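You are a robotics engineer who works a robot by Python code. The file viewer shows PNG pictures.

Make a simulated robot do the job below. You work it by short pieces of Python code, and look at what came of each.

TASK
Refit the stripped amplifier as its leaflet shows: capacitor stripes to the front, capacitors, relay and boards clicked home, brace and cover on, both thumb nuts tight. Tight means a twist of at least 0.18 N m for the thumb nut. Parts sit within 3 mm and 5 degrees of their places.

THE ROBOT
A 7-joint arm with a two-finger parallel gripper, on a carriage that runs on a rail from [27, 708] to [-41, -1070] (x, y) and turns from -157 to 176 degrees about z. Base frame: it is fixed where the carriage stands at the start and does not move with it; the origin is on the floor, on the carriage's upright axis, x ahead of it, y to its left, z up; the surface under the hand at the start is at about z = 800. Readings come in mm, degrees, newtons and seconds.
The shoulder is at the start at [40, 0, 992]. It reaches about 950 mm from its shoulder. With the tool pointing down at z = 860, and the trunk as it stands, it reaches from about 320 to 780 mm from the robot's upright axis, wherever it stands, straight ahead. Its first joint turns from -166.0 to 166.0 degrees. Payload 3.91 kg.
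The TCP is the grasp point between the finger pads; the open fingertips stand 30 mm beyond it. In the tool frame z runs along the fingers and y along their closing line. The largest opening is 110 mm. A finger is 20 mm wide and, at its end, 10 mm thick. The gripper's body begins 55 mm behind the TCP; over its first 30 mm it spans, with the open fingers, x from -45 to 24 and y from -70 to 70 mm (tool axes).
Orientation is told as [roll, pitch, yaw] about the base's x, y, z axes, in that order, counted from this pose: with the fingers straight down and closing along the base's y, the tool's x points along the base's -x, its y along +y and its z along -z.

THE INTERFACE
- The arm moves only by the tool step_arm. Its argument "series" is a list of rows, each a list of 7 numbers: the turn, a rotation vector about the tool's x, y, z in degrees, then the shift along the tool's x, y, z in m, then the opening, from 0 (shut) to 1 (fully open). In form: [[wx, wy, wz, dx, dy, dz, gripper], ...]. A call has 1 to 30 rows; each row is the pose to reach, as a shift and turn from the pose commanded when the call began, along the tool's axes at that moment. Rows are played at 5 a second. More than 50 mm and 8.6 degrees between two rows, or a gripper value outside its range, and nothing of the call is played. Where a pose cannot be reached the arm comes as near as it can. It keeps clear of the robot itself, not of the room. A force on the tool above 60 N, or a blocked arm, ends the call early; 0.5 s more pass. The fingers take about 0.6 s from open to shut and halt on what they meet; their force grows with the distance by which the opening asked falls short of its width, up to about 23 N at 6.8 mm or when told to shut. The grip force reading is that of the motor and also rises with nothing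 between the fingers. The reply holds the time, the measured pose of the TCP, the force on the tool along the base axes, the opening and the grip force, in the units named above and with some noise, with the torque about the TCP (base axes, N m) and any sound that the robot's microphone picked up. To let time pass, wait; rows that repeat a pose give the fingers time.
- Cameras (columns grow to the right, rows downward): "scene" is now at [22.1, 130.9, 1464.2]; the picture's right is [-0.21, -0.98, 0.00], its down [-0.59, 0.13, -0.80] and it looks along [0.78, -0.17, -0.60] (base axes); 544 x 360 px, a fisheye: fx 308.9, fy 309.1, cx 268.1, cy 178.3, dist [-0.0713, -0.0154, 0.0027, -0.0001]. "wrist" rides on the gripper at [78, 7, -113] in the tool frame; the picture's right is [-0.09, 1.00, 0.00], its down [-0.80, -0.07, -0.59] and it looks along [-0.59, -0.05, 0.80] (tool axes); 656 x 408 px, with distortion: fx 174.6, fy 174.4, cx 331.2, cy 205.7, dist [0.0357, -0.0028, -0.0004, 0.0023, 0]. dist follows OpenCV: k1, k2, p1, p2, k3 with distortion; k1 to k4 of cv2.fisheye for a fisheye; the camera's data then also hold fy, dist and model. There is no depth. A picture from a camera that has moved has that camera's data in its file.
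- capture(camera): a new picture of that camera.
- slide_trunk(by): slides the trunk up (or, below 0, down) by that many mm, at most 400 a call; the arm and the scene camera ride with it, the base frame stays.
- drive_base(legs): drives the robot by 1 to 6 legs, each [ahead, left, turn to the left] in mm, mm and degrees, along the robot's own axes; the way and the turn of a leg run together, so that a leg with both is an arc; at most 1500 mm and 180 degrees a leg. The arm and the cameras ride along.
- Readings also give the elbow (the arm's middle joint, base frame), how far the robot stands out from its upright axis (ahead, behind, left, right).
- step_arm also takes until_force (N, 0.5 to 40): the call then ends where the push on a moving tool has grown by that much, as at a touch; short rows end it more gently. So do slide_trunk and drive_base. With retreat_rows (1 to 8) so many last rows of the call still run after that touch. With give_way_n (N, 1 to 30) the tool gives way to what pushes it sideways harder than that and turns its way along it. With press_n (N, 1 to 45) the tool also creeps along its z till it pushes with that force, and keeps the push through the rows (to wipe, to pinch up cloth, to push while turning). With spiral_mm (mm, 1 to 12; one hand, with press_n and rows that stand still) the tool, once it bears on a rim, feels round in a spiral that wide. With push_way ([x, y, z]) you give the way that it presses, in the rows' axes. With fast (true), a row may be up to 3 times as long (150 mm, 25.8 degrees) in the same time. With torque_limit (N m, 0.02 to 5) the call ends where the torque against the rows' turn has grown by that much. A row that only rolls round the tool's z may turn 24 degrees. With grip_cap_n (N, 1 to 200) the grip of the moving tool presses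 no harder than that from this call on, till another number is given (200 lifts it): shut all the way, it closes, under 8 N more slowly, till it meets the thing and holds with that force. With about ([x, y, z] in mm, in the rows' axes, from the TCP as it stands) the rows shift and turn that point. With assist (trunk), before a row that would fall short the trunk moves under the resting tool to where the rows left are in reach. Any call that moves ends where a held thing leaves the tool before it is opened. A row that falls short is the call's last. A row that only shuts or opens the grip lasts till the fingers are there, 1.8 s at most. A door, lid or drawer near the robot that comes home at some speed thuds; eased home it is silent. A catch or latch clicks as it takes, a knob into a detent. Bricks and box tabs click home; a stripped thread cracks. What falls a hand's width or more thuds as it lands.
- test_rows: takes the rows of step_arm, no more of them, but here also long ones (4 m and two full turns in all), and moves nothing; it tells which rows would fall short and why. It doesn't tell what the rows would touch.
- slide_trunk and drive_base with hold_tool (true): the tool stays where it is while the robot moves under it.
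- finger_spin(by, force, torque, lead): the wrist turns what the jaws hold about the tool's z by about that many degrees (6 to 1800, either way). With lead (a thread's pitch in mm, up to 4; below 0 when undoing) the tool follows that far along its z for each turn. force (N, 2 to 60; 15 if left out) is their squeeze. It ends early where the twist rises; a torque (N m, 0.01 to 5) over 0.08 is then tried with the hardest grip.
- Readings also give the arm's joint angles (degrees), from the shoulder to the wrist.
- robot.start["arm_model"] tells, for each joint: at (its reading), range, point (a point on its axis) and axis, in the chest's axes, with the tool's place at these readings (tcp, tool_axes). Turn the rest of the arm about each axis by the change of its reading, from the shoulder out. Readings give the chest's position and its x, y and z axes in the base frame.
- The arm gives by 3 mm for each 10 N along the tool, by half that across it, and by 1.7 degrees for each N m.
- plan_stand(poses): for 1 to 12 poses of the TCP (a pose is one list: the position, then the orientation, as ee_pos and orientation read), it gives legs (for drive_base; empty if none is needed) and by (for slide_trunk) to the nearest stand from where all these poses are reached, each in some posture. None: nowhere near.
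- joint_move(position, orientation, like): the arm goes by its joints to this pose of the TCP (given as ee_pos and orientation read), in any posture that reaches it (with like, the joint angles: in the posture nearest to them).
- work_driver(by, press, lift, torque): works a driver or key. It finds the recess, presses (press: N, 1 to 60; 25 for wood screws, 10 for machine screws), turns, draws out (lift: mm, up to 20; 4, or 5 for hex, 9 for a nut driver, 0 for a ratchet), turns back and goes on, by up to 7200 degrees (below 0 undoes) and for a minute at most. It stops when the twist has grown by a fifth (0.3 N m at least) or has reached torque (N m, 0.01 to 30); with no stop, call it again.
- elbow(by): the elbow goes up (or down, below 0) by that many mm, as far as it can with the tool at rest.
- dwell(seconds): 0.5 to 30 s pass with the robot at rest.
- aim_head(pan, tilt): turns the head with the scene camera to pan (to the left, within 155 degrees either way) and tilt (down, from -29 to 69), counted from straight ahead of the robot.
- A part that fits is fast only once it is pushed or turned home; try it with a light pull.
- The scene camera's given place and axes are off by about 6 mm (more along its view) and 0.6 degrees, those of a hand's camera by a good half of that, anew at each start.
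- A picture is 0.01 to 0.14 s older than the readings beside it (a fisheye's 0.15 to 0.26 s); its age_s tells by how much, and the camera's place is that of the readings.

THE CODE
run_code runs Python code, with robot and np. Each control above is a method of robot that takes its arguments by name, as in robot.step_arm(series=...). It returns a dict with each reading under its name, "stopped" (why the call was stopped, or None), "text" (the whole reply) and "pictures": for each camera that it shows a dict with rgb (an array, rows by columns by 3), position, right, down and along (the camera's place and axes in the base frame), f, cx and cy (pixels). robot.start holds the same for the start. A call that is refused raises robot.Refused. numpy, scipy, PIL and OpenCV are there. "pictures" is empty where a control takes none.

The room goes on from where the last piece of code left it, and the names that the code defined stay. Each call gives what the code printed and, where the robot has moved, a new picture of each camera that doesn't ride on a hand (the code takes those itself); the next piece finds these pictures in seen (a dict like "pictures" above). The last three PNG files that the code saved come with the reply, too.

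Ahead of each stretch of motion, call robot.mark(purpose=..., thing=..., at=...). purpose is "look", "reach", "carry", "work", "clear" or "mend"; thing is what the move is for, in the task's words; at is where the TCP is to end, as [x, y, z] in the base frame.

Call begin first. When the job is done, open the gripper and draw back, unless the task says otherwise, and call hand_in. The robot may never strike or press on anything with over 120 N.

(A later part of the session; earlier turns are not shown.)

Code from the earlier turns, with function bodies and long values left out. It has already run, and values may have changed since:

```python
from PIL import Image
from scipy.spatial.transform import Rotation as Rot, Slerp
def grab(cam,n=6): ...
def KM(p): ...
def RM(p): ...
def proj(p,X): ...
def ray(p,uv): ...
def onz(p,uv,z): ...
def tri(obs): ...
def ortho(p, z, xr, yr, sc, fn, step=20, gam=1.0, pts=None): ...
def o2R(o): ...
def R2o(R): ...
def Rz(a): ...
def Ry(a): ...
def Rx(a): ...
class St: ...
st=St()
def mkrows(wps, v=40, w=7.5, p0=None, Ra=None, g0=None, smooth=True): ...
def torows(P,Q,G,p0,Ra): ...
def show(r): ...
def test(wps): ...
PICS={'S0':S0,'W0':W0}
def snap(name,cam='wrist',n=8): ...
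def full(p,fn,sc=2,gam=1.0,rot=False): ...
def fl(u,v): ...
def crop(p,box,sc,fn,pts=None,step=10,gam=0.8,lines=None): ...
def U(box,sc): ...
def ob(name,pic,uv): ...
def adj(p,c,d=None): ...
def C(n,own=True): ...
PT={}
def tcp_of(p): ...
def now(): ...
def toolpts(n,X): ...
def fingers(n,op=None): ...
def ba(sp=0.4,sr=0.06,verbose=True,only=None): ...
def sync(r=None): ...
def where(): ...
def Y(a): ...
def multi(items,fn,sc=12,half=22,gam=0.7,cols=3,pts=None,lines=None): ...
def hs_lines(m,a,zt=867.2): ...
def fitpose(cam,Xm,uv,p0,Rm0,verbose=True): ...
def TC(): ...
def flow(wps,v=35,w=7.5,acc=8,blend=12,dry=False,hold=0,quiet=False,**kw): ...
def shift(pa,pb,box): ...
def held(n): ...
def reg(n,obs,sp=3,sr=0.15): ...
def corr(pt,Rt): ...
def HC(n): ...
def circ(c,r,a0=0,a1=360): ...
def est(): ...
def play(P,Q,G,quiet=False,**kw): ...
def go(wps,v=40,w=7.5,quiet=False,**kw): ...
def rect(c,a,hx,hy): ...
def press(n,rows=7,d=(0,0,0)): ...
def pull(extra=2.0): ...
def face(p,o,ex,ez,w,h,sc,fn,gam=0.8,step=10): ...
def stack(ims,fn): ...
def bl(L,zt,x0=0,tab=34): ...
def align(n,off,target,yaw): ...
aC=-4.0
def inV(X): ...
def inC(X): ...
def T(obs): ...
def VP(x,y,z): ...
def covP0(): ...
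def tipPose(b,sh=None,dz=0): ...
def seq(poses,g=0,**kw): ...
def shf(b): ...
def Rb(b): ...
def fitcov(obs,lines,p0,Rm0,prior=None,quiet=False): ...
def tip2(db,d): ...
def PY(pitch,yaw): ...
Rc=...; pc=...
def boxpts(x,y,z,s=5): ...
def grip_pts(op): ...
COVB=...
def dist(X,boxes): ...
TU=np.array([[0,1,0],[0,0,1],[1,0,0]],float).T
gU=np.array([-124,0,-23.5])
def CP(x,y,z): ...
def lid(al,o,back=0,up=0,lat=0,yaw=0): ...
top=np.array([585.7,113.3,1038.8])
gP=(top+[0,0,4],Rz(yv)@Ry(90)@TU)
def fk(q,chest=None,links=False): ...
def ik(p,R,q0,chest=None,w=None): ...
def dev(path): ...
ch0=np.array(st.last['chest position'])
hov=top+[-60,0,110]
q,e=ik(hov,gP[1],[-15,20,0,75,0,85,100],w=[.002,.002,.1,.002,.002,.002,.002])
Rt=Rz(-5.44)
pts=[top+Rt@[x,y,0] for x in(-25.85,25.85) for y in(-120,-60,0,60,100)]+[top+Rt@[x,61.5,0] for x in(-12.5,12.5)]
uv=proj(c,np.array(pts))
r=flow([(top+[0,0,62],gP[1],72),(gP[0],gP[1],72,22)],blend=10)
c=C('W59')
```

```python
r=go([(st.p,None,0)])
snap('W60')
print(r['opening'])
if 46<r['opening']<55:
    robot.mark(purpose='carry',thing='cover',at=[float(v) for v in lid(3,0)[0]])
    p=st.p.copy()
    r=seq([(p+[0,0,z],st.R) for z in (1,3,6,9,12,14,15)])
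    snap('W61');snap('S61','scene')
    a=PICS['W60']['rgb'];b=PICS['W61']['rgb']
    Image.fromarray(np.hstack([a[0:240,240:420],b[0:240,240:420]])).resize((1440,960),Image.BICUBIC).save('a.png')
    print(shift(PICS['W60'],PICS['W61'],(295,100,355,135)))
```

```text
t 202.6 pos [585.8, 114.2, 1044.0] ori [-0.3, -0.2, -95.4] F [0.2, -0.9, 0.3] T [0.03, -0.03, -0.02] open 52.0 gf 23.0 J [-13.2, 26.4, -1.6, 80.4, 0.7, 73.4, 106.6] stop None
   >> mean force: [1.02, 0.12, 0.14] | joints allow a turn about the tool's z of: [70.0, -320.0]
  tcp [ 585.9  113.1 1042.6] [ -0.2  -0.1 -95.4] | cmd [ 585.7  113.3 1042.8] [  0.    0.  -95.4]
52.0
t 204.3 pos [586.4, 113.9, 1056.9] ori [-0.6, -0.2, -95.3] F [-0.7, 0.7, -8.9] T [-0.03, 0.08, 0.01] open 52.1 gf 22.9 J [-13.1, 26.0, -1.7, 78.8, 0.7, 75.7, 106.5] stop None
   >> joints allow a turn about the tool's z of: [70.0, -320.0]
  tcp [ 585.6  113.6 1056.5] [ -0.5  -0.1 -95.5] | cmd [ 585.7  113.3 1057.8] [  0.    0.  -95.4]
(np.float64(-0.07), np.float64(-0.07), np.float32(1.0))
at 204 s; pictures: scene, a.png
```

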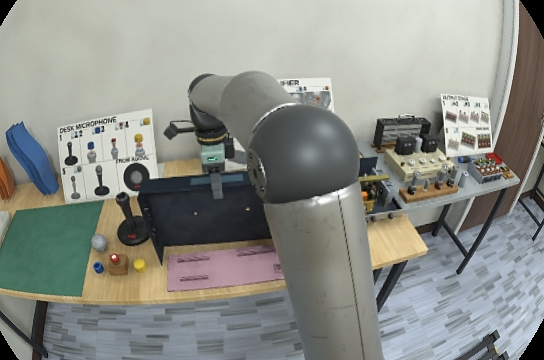

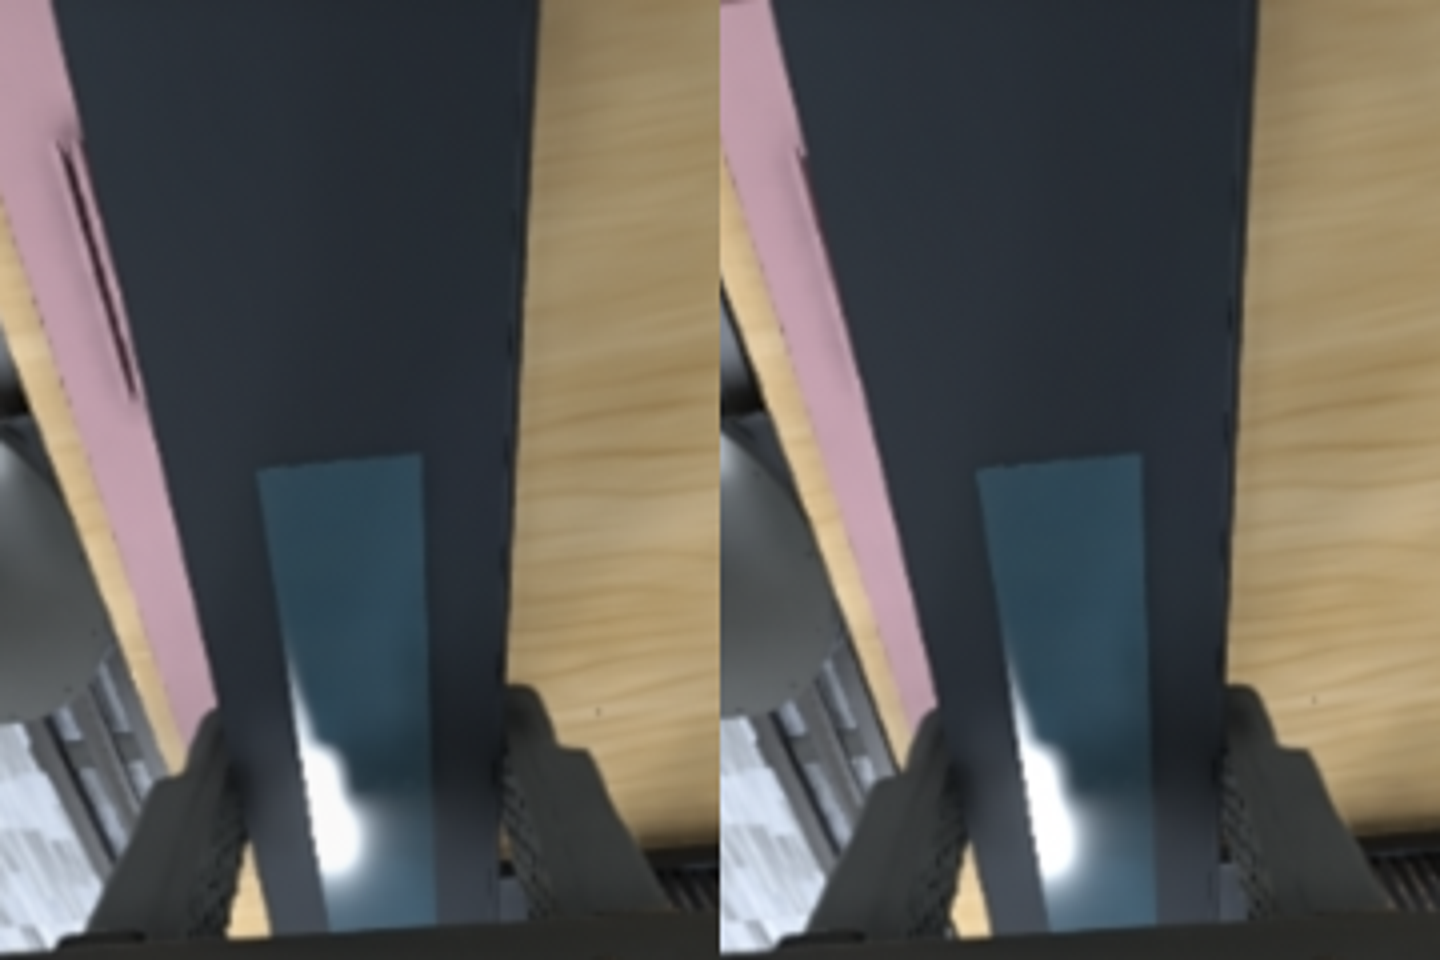

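```python
for by,tz in [(-240,140),(-200,140),(-240,120),(-280,140)]:
    d=np.array([by*0.0382,by,tz]);print(by,tz)
    L=[lid(88,20,4,45)]+[lid(al,20) for al in (88,80,70,60,50,40,30,20,9)]+[lid(9,0),lid(3,0)]
    L.append((L[-1][0]+[-60,4,5],L[-1][1]))
    test([(p-d,R) for p,R in L])
```

```text
-240 140
would fall short: row 1, 2 (row 1: the arm is stretched; short by 75.0 mm and 0.0 degrees; another posture of the arm reaches the last pose; with assist the robot looks for a place from which the rows are in reach)
-200 140
would fall short: row 1, 2 (row 1: the arm is stretched; short by 82.0 mm and 0.0 degrees; another posture of the arm reaches the last pose; with assist the robot looks for a place from which the rows are in reach)
-240 120
would fall short: row 1, 2 (row 1: the arm is stretched; short by 81.0 mm and 0.0 degrees; another posture of the arm reaches the last pose; with assist the robot looks for a place from which the rows are in reach)
-280 140
would fall short: row 1, 2 (row 1: the arm is stretched; short by 72.0 mm and 0.0 degrees; another posture of the arm reaches the last pose; with assist the robot looks for a place from which the rows are in reach)
at 204 s; pictures: scene
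```

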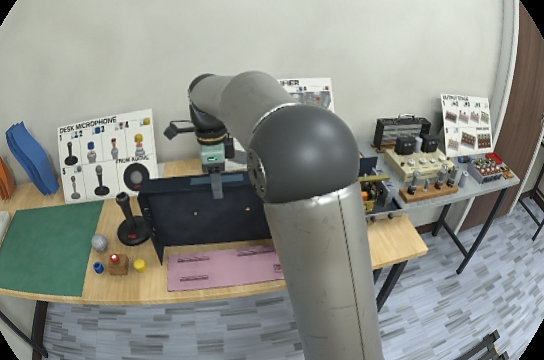

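```python
for by,tz in [(-270,150)]:
  d=np.array([by*0.0382,by,tz])
  for a0 in (84,82,80,78,76):
    print(by,tz,a0,ik(*lid(a0,0,4,6),[4,57,0,40,0,72,90],chest=ch0+d))
    L=[lid(a0,0,-120,40),lid(a0,0,4,6)]+[lid(al,20) for al in (a0,70,60,50,40,30,20,9)]+[lid(9,0),lid(3,0)]
    L.append((L[-1][0]+[-60,4,5],L[-1][1]))
    test([(p-d,R) for p,R in L])
print(st.last['text'])
```

```text
-270 150 84 (array([  3. ,  69.5,  11.8,  11.7, -11.5,  91.7,  93.3]), np.float64(9.121232253130302))
would fall short: row 2, 3 (row 2: the arm is stretched; short by 17.0 mm and 0.0 degrees; another posture of the arm reaches the last pose; with assist the robot looks for a place from which the rows are in reach)
-270 150 82 (array([ 1.8, 65.9, -0.1, 18.8, -0.2, 87.3, 92.2]), np.float64(0.0003192665263895833))
every row is in reach
-270 150 80 (array([ 1.7, 57.3, -0.2, 36.3, -0.3, 76.4, 92.3]), np.float64(1.6695785348019854e-05))
every row is in reach
-270 150 78 (array([ 1.6, 52.7, -0.2, 45.8, -0.3, 69.5, 92.3]), np.float64(1.885013182345574e-05))
every row is in reach
-270 150 76 (array([ 1.5, 49.1, -0.2, 53.3, -0.4, 63.7, 92.5]), np.float64(3.5885305919691746e-05))
every row is in reach
t: 204.3
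ee_pos: [586.4, 113.9, 1056.9]
orientation: [-0.6, -0.2, -95.3]
ft_force: [-0.7, 0.7, -8.9]
torque: [-0.03, 0.08, 0.01]
opening: 52.1
gripper_force: 22.9
joint angles: [-13.1, 26.0, -1.7, 78.8, 0.7, 75.7, 106.5]
elbow: [234.5, 44.6, 1318.2]
joints allow a turn about the tool's z of: [70.0, -320.0]
trunk travel left (down, up): [-437.0, 153.0]
robot x, y, heading: [1.4, -2.6, -0.4]
stands out: [644.0, 209.0, 921.0, 1286.0]
chest position: [0.7, 0.9, 992.3]
chest axes: [[1.0, -0.0057, -0.0004], [0.0057, 1.0, -0.0001], [0.0004, 0.0001, 1.0]]
head pan, tilt: [-12.0, 37.0]
at 204 s; pictures: scene
```

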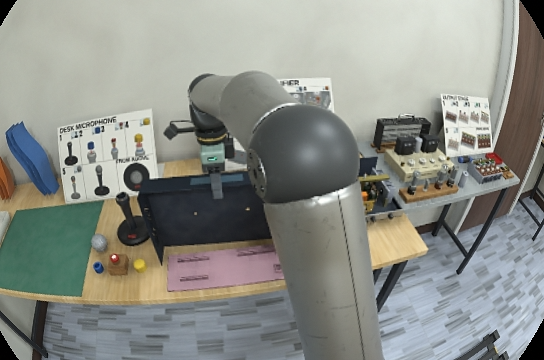

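```python
def ease(p1,R1,n):
    p0,Ra=st.p.copy(),st.R.copy();rv=Rot.from_matrix(Ra.T@R1).as_rotvec()
    return [(p0+(p1-p0)*s,Ra@Rot.from_rotvec(rv*s).as_matrix()) for s in (1-np.cos(np.pi*np.arange(1,n+1)/n))/2]
r=seq(ease(st.p+[0,0,14],lid(80,0)[1],8))
snap('W62');snap('S62','scene')
print(shift(PICS['W60'],PICS['W62'],(295,100,355,135)))
def cmpg(n0,n1,fn='a.png'):
    a=PICS[n0]['rgb'];b=PICS[n1]['rgb']
    Image.fromarray(np.hstack([a[0:240,240:420],b[0:240,240:420]])).resize((1440,960),Image.BICUBIC).save(fn)
cmpg('W60','W62')
def covlines(p,R):
    Ru=R@TU.T;org=p-Ru@gU;f=lambda X:np.array(X,float)@Ru.T+org
    L=[f([[-120,183.7,2.4],[120,183.7,2.4],[120,-183.7,2.4],[-120,-183.7,2.4],[-120,183.7,2.4]]),f([[-120,181.3,-49.5],[-120,-181.3,-49.5]])]
    for s in(1,-1): L.append(f([[-120,183.7*s,2.4],[-120,183.7*s,-71.1],[120,183.7*s,-71.1],[120,183.7*s,2.4]]))
    return L,f([[0,68,1],[0,-68,1]])
L,H=covlines(*now());crop(C('S62'),(120,150,330,290),6,'b.png',lines=L,pts=H)
```

```text
t 206.3 pos [585.7, 112.9, 1070.8] ori [9.2, 0.1, -94.1] F [-0.6, 0.0, -8.9] T [0.0, 0.23, 0.06] open 52.1 gf 22.9 J [-14.5, 20.5, -2.2, 85.3, -1.9, 65.4, 106.9] stop None
   >> joints allow a turn about the tool's z of: [70.0, -320.0]
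  tcp [ 585.3  112.6 1070.7] [  9.3   0.2 -94.1] | cmd [ 585.7  113.3 1071.8] [ 10.   0. -94.]
(np.float64(-0.11), np.float64(-0.11), np.float32(0.99))
at 206 s; pictures: scene, a.png, b.png
```

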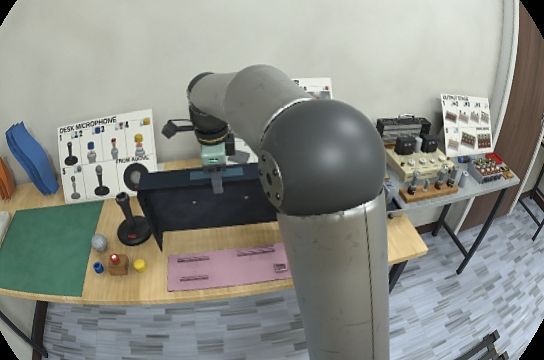

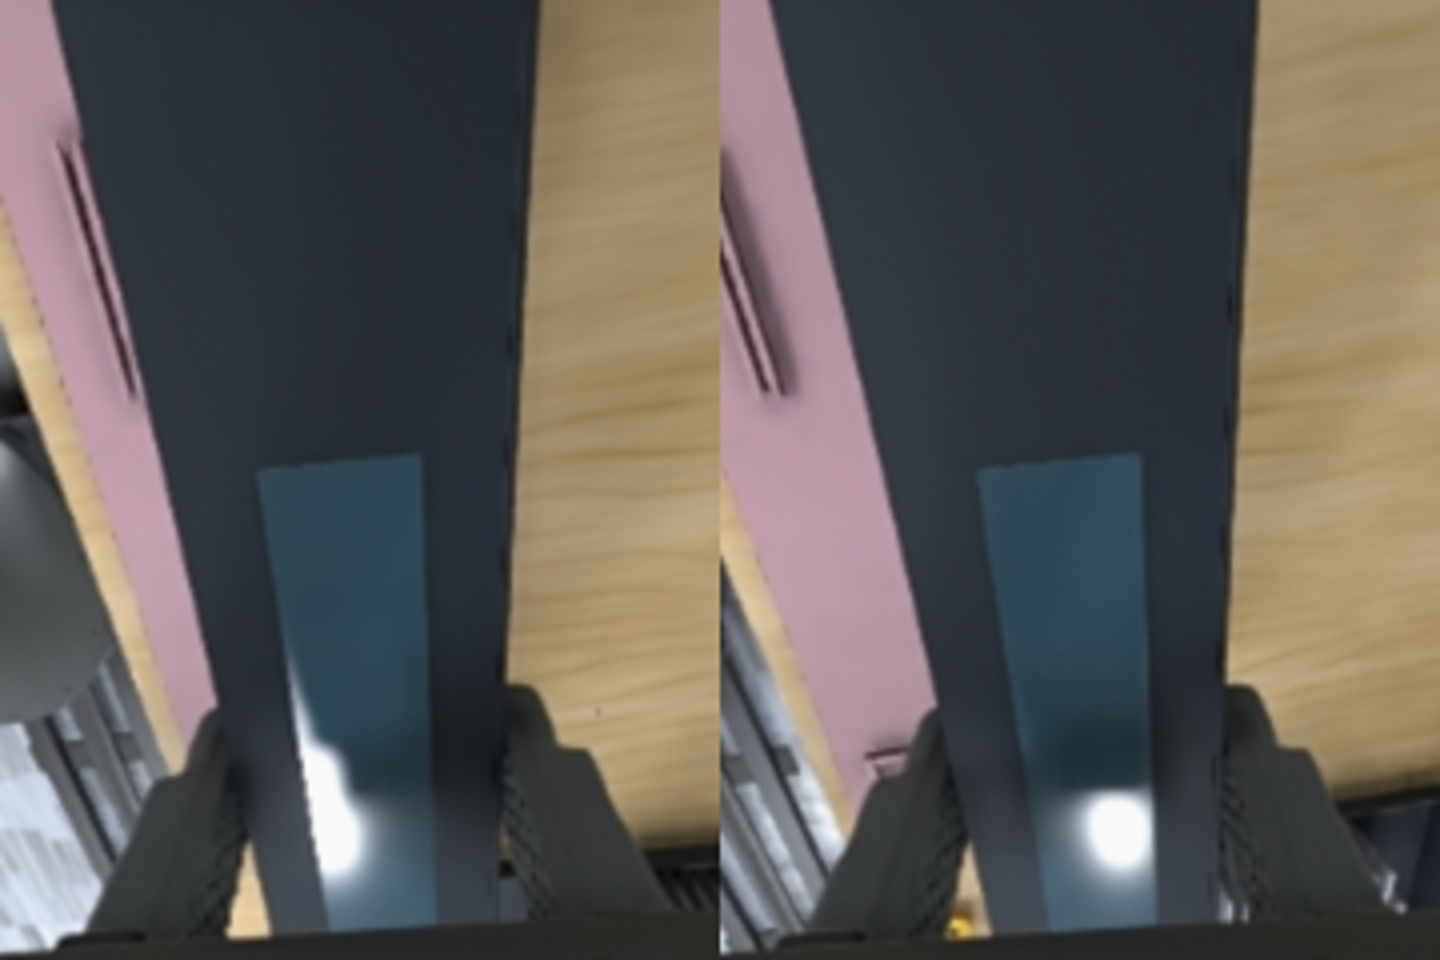

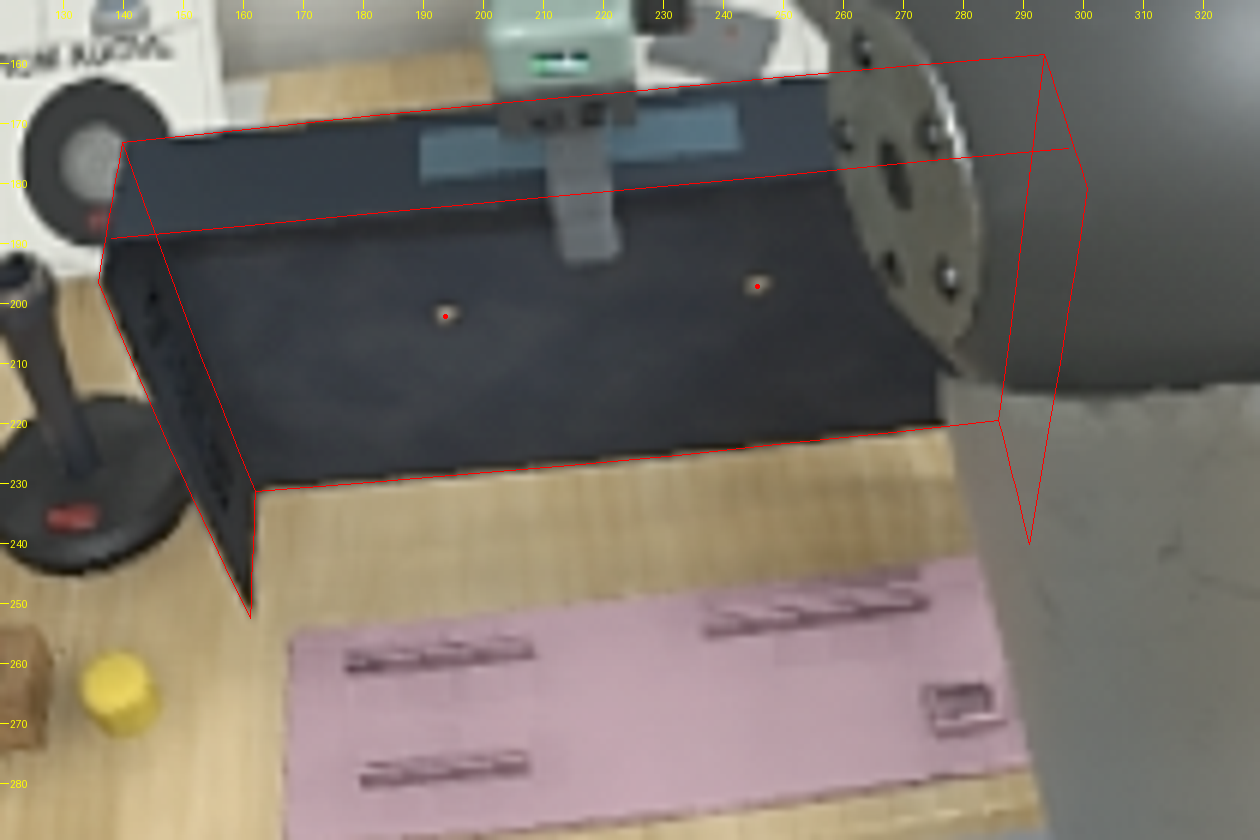

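```python
r=robot.slide_trunk(by=148);show(r);st.last=r;where()
snap('W63');s=shift(PICS['W60'],PICS['W63'],(295,100,355,135));print(s)
if abs(s[0])<0.7 and abs(s[1])<0.7 and r['ee_pos'][2]>1200 and not r['stopped']:
    r=robot.drive_base(legs=[[-250*0.0382,-250,0]]);show(r)
sync(r);where();print(r['text'])
snap('W64');snap('S64','scene');print(shift(PICS['W60'],PICS['W64'],(295,100,355,135)))
full(PICS['W64'],'a.png',2);full(PICS['S64'],'b.png',2)
```

```text
t 208.6 pos [585.2, 114.5, 1219.2] ori [9.6, -0.2, -94.1] F [0.5, 0.3, -9.0] T [0.01, 0.24, -0.02] open 52.1 gf 23.5 J [-13.7, 20.4, -1.0, 85.4, -2.8, 65.1, 107.6] stop None
  tcp [ 586.1  113.1 1219.3] [  9.6   0.  -94.1] | cmd [ 585.7  113.3 1071.8] [ 10.   0. -94.]
(np.float64(-0.09), np.float64(-0.13), np.float32(0.99))
t 210.7 pos [576.1, -137.1, 1218.7] ori [9.7, -0.1, -93.9] F [0.7, 0.9, -9.1] T [0.0, 0.24, -0.02] open 52.1 gf 23.2 J [-13.7, 20.3, -0.9, 85.6, -2.8, 64.9, 107.6] stop None
  tcp [ 575.3 -137.7 1219.4] [  9.6  -0.1 -93.8] | cmd [ 575.3 -137.7 1219.4] [  9.6  -0.1 -93.8]
t: 210.7
ee_pos: [576.1, -137.1, 1218.7]
orientation: [9.7, -0.1, -93.9]
ft_force: [0.7, 0.9, -9.1]
torque: [0.0, 0.24, -0.02]
opening: 52.1
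gripper_force: 23.2
joint angles: [-13.7, 20.3, -0.9, 85.6, -2.8, 64.9, 107.6]
elbow: [194.8, -210.8, 1484.3]
trunk travel left (down, up): [-585.0, 5.0]
robot x, y, heading: [-9.5, -250.4, -0.2]
stands out: [633.0, 209.0, 1174.0, 1034.0]
chest position: [-8.9, -251.0, 1140.2]
chest axes: [[1.0, -0.0011, -0.0004], [0.0011, 1.0, -0.0001], [0.0004, 0.0001, 1.0]]
head pan, tilt: [-12.0, 37.0]
(np.float64(-0.1), np.float64(-0.11), np.float32(0.99))
at 211 s; pictures: scene, a.png, b.png
```

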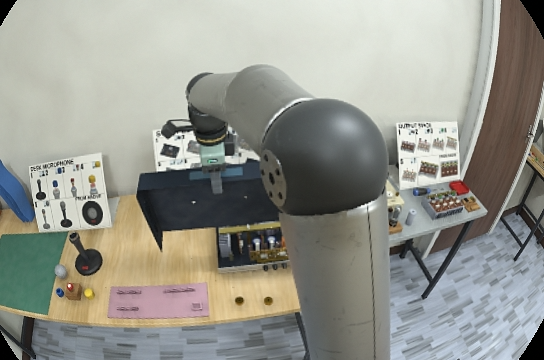

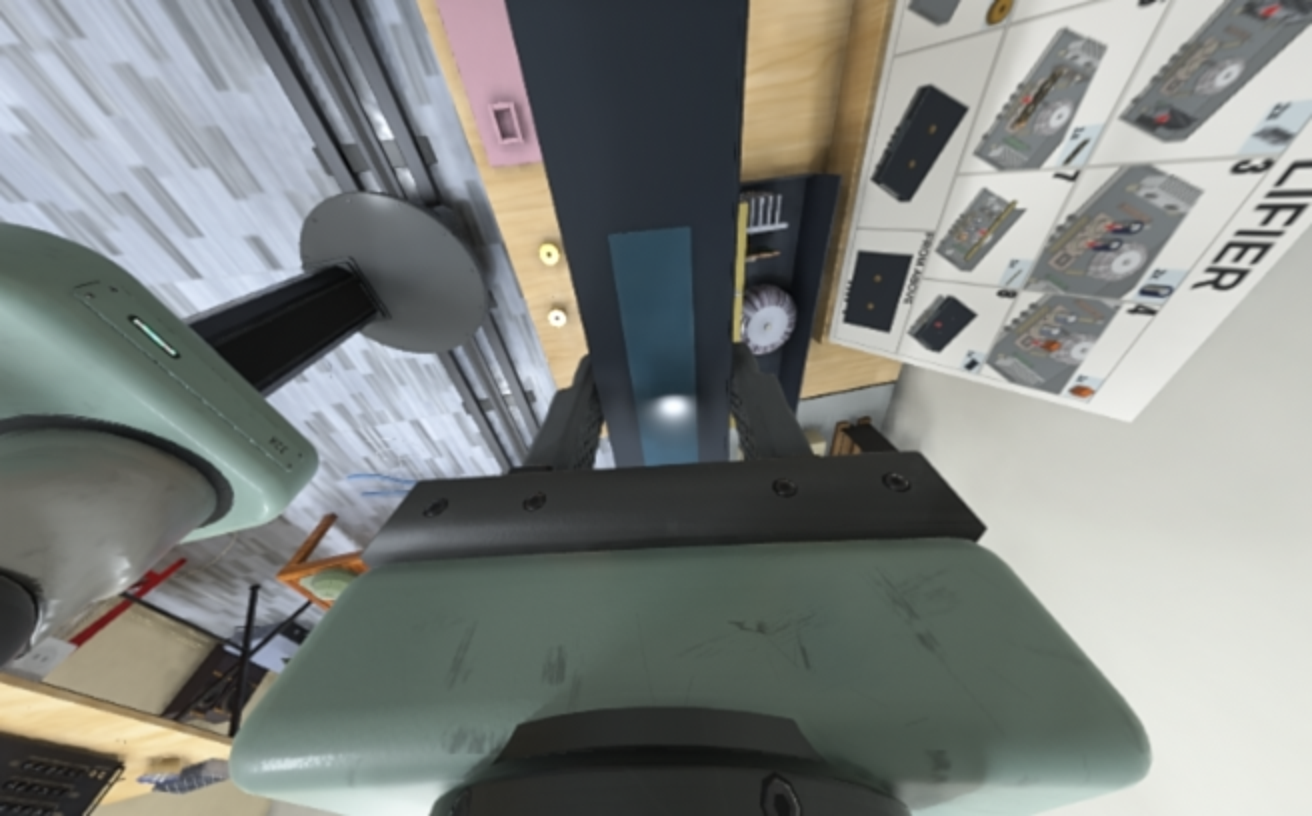

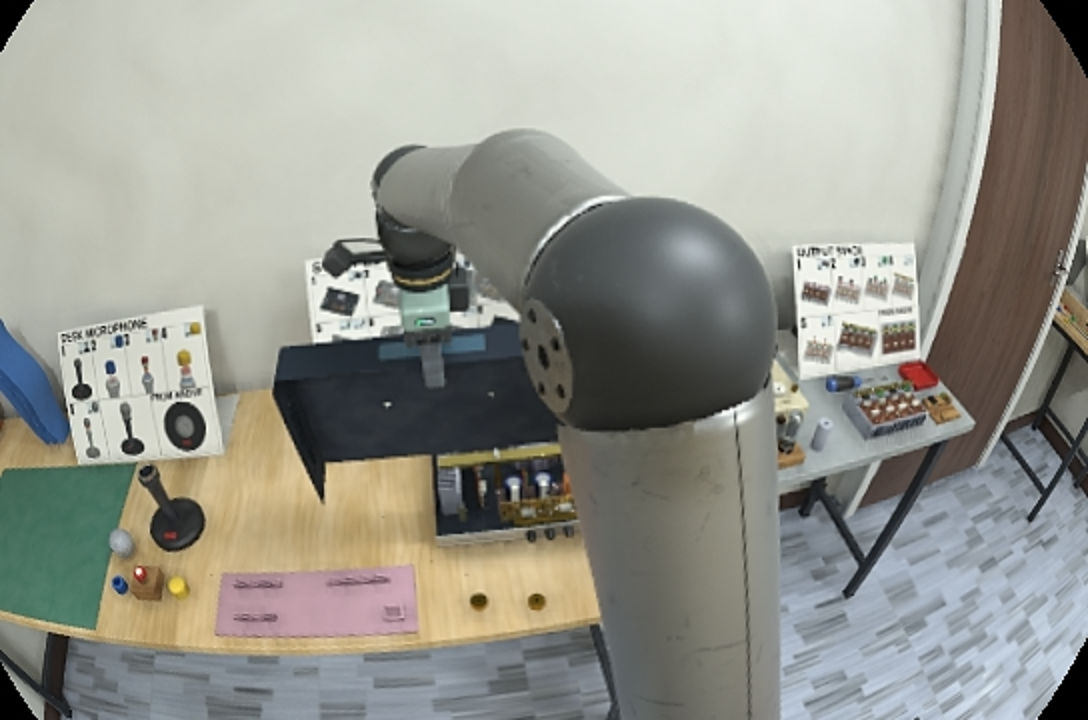

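```python
print(list(PT.keys()))
CH=[[CP(120,180.2,812),CP(120,180.2,885.7),CP(120,-180.2,885.7),CP(120,-180.2,812)],[CP(-120,180.2,810),CP(-120,180.2,835.3),CP(-120,-180.2,835.3),CP(-120,-180.2,810)],[CP(-120,180.2,821.4),CP(120,180.2,821.4)],[CP(-120,-180.2,821.4),CP(120,-180.2,821.4)]]
P=np.array(list(PT.values()))
crop(C('S64'),(170,200,310,330),8,'a.png',pts=P,lines=CH)
crop(C('W64'),(230,40,440,210),6,'b.png',pts=P,lines=CH)
A=lid(80,0,-30,32);B=lid(80,0,4,8)
Pp,Qq,Gg=flow([(A[0],A[1],0),(B[0],B[1],0,14)],v=32,acc=6,blend=10,dry=True);test(list(zip(Pp,Qq)));print(len(Pp))
```

```text
['markL', 'markR', 'spot1', 'spot2', 'spot3', 'pcbFL', 'pcbFR', 'pcbBL', 'pcbBR', 'bolt', 'keyRed', 'keyGreen', 'keyYel', 'postL', 'hsA_near', 'hsB_near', 'covNL_bot', 'covNL_top', 'gLF', 'gLB', 'hsB_f0', 'hsB_f1', 'hsB_f2', 'hsB_f3', 'hsB_f4', 'hsB_f5', 'hsB_scr', 'covHoleL', 'gRF', 'covHoleR', 'cap1', 'cap2', 'relBL', 'relFL', 'relFR', 'relBR', 'skBR', 'skFR', 'skBL', 'skFL', 'yelR', 'bgTL', 'bgTR', 'bgBR', 'brTL', 'brTR', 'brBR', 'byTL', 'spot4', 'byTR', 'byBR', 'hL', 'hR', 'postR', 'matBR', 'matFR', 'matBL', 'matFL', 'nutL', 'nutR']
every row is in reach
14
at 211 s; pictures: scene, a.png, b.png
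```

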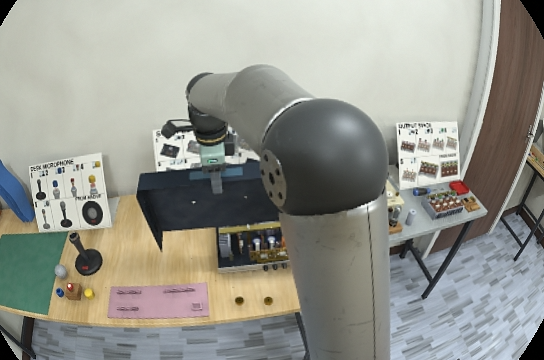

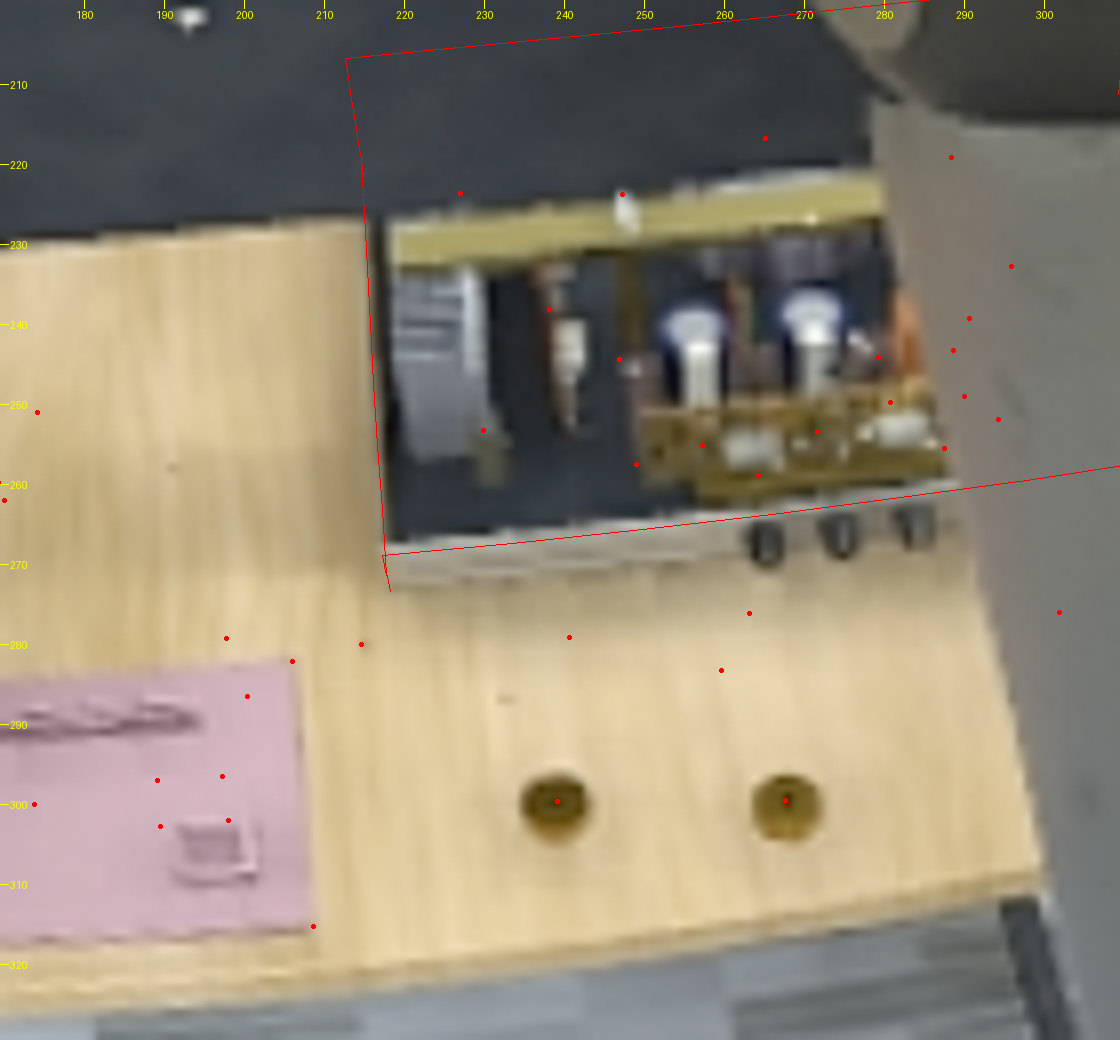

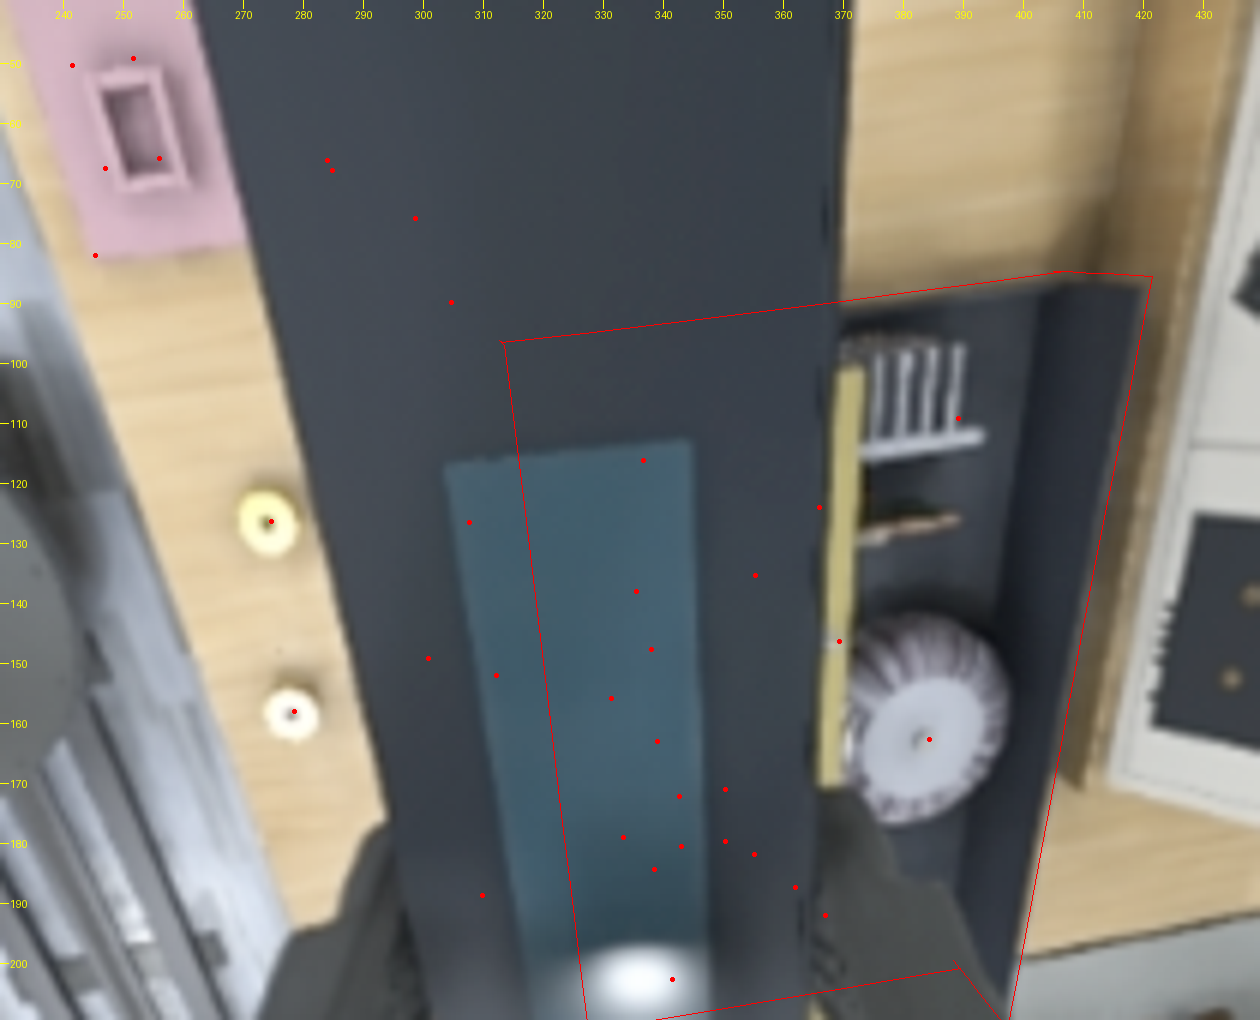

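```python
r=play(Pp,Qq,Gg)
snap('W65');snap('S65','scene');print(shift(PICS['W60'],PICS['W65'],(295,100,355,135)))
def nowm(n=6):
    a=[now() for _ in range(n)];return np.mean([x[0] for x in a],0),Rot.from_matrix([x[1] for x in a]).mean().as_matrix()
def covstate():
    p,R=nowm();Ru=R@TU.T;org=p-Ru@gU;f=lambda X:inC(np.array(X,float)@Ru.T+org)
    print('rearL',f([120,181.5,0]),'rearR',f([120,-181.5,0]),'holeL',f([0,68,0]),'holeR',f([0,-68,0]),'frontL',f([-120,181.5,-71.1]),'frontR',f([-120,-181.5,-71.1]),'ypr',Rot.from_matrix(Rz(-aC)@Ru).as_euler('yxz',degrees=True));return p,R
L,H=covlines(*covstate());crop(C('S65'),(190,130,350,290),7,'b.png',lines=L+CH,pts=H);crop(C('S65'),(190,130,350,290),7,'c.png',gam=0.5)
full(PICS['W65'],'a.png',2,gam=0.7)
```

```text
t 214.6 pos [767.9, -290.3, 1131.8] ori [10.1, -0.1, -94.1] F [0.1, 0.2, -9.1] T [0.01, 0.26, -0.01] open 52.1 gf 23.0 J [2.1, 57.1, -2.8, 35.7, 2.2, 77.1, 90.3] stop None
   >> joints allow a turn about the tool's z of: [90.0, -270.0]
  tcp [ 768.3 -292.2 1131.9] [ 10.   -0.  -94.2] | cmd [ 766.8 -293.2 1129.9] [ 10.   0. -94.]
(np.float64(-0.91), np.float64(-0.35), np.float32(0.79))
rearL [126.1 182.3 895.6] rearR [ 125.1 -180.7  895.8] holeL [ 104.9   68.9 1013.8] holeR [ 104.5  -67.1 1013.9] frontL [  14.2  182.7 1119.5] frontR [  13.2 -180.3 1119.7] ypr [80.  -0.  -0.2]
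at 215 s; pictures: scene, b.png, c.png, a.png
```

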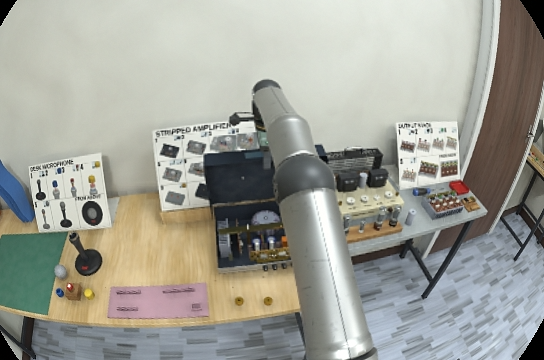

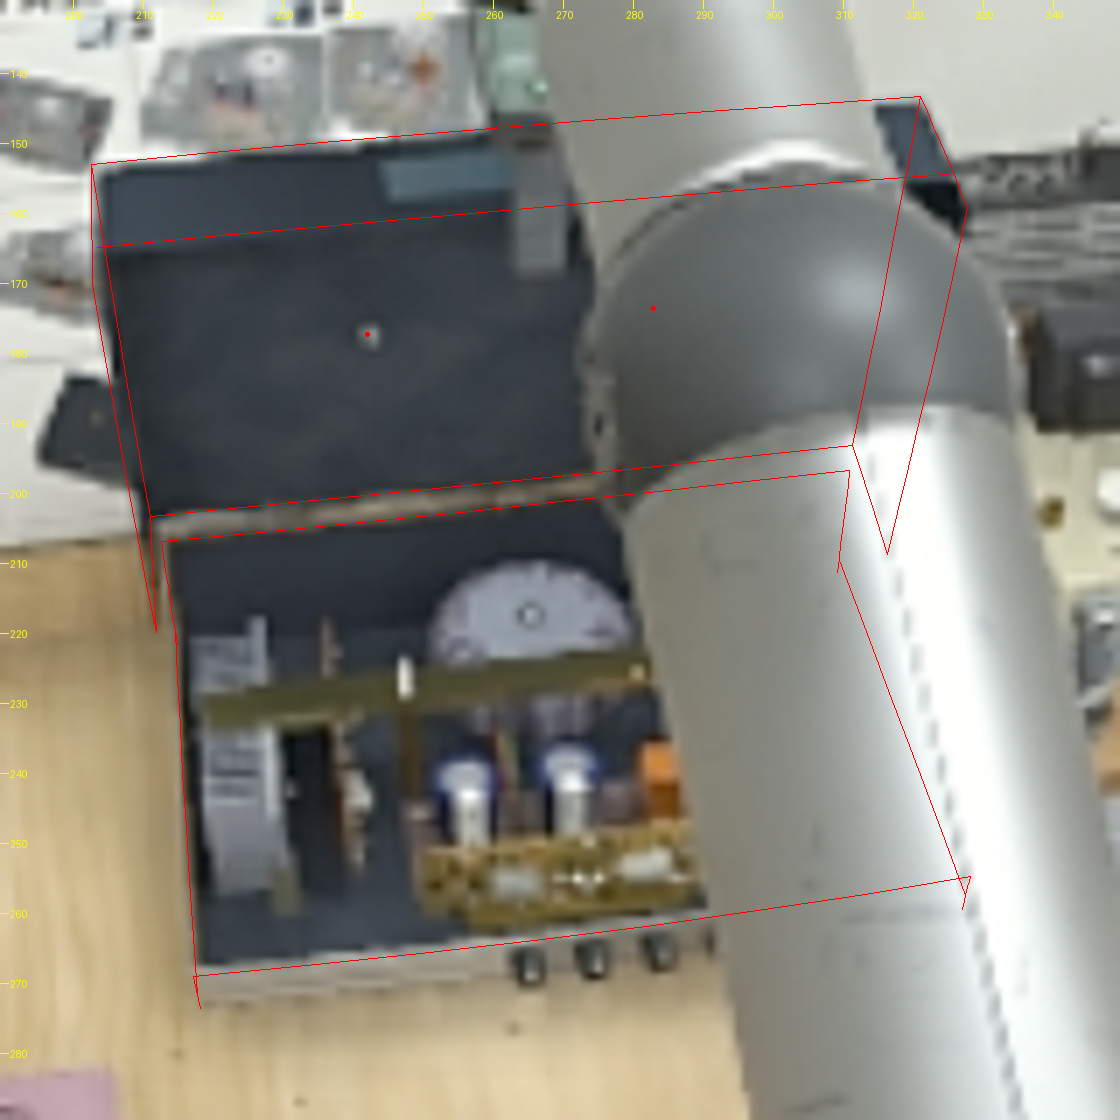

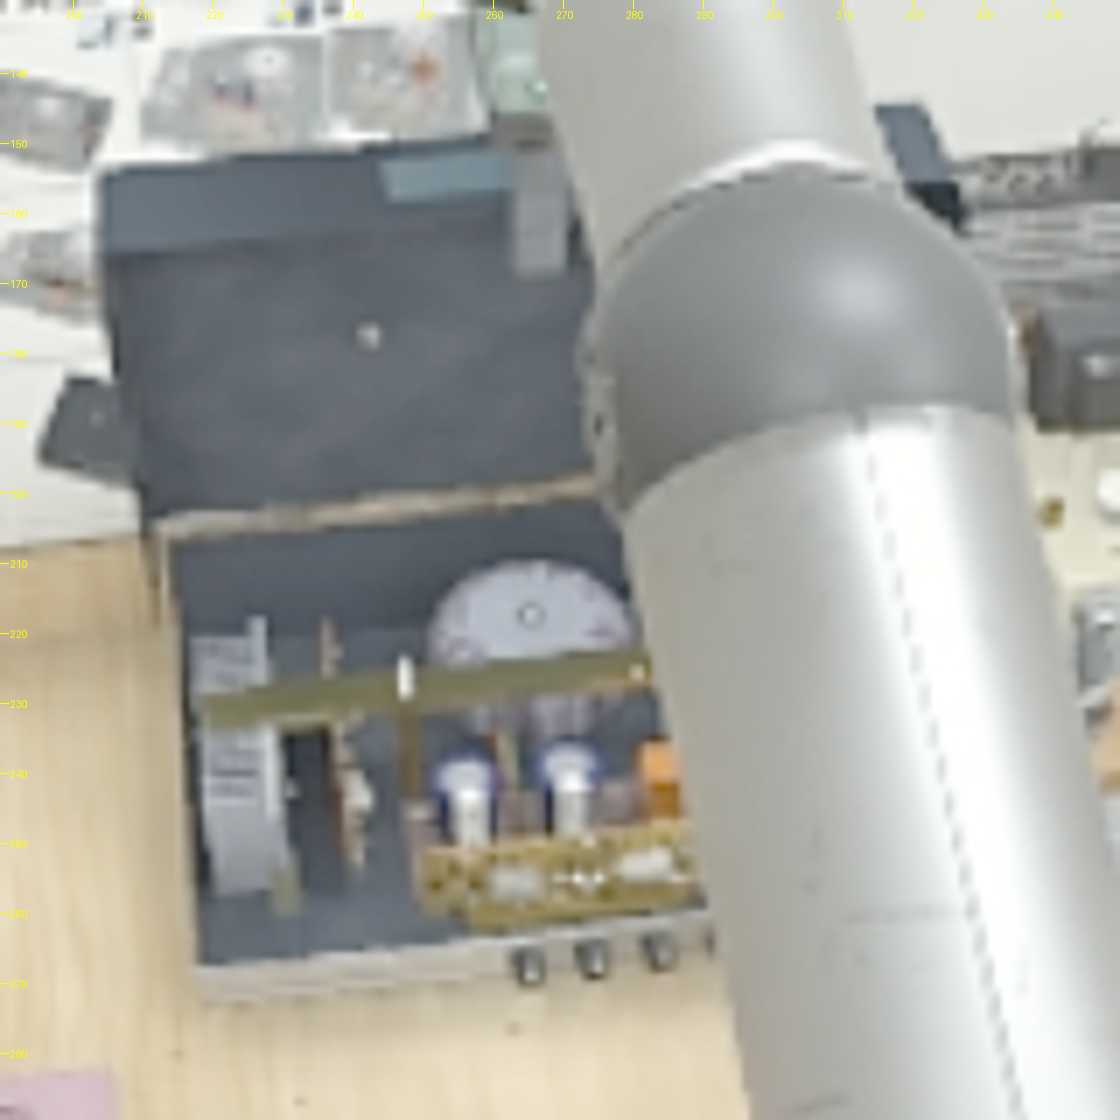

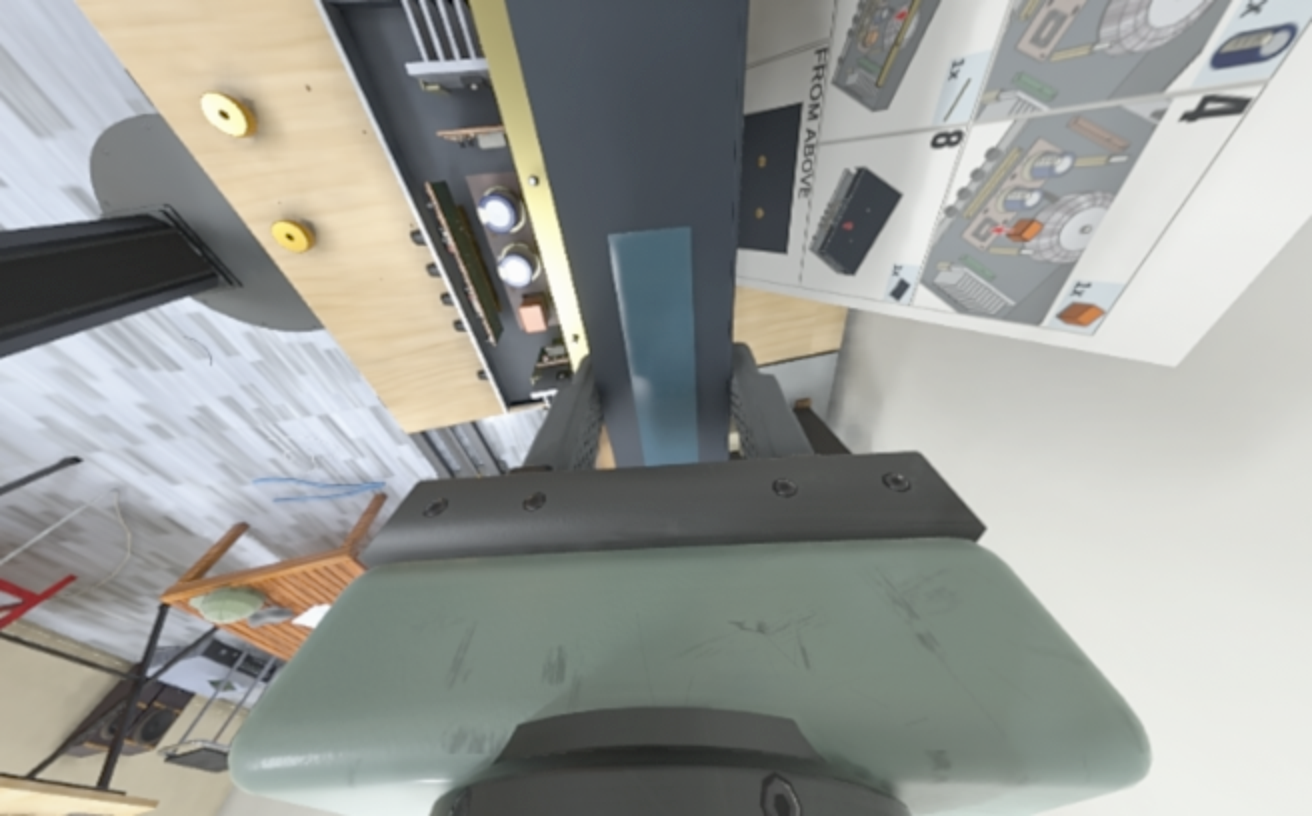

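```python
T1=lid(80,0,3,2,-1.0);T2=lid(80,20,1.5,-1.5,-1.0)
r=go([(T1[0],T1[1],0,5),(T2[0],T2[1],0,4)],until_force=3.5)
snap('W66');snap('S66','scene');cmpg('W60','W66')
L,H=covlines(*covstate());crop(C('S66'),(190,130,350,290),7,'b.png',lines=L+CH,pts=H,gam=0.6)
```

```text
t 216.6 pos [768.5, -292.0, 1101.5] ori [10.1, -0.1, -94.1] F [-0.2, -0.1, -8.4] T [0.02, 0.27, 0.01] open 52.1 gf 22.8 J [2.0, 57.3, -2.9, 40.3, 2.3, 72.3, 90.2] stop None
   >> joints allow a turn about the tool's z of: [90.0, -280.0]
  tcp [ 768.9 -291.9 1101.2] [ 10.   -0.1 -94.1] | cmd [ 767.7 -294.2 1100.7] [ 10.   0. -94.]
rearL [126.5 182.3 864.6] rearR [ 125.7 -180.7  865.4] holeL [105.4  69.1 983. ] holeR [105.1 -66.9 983.3] frontL [  14.8  183.  1088.6] frontR [  13.9 -180.  1089.4] ypr [80.  -0.1 -0.1]
at 217 s; pictures: scene, a.png, b.png
```

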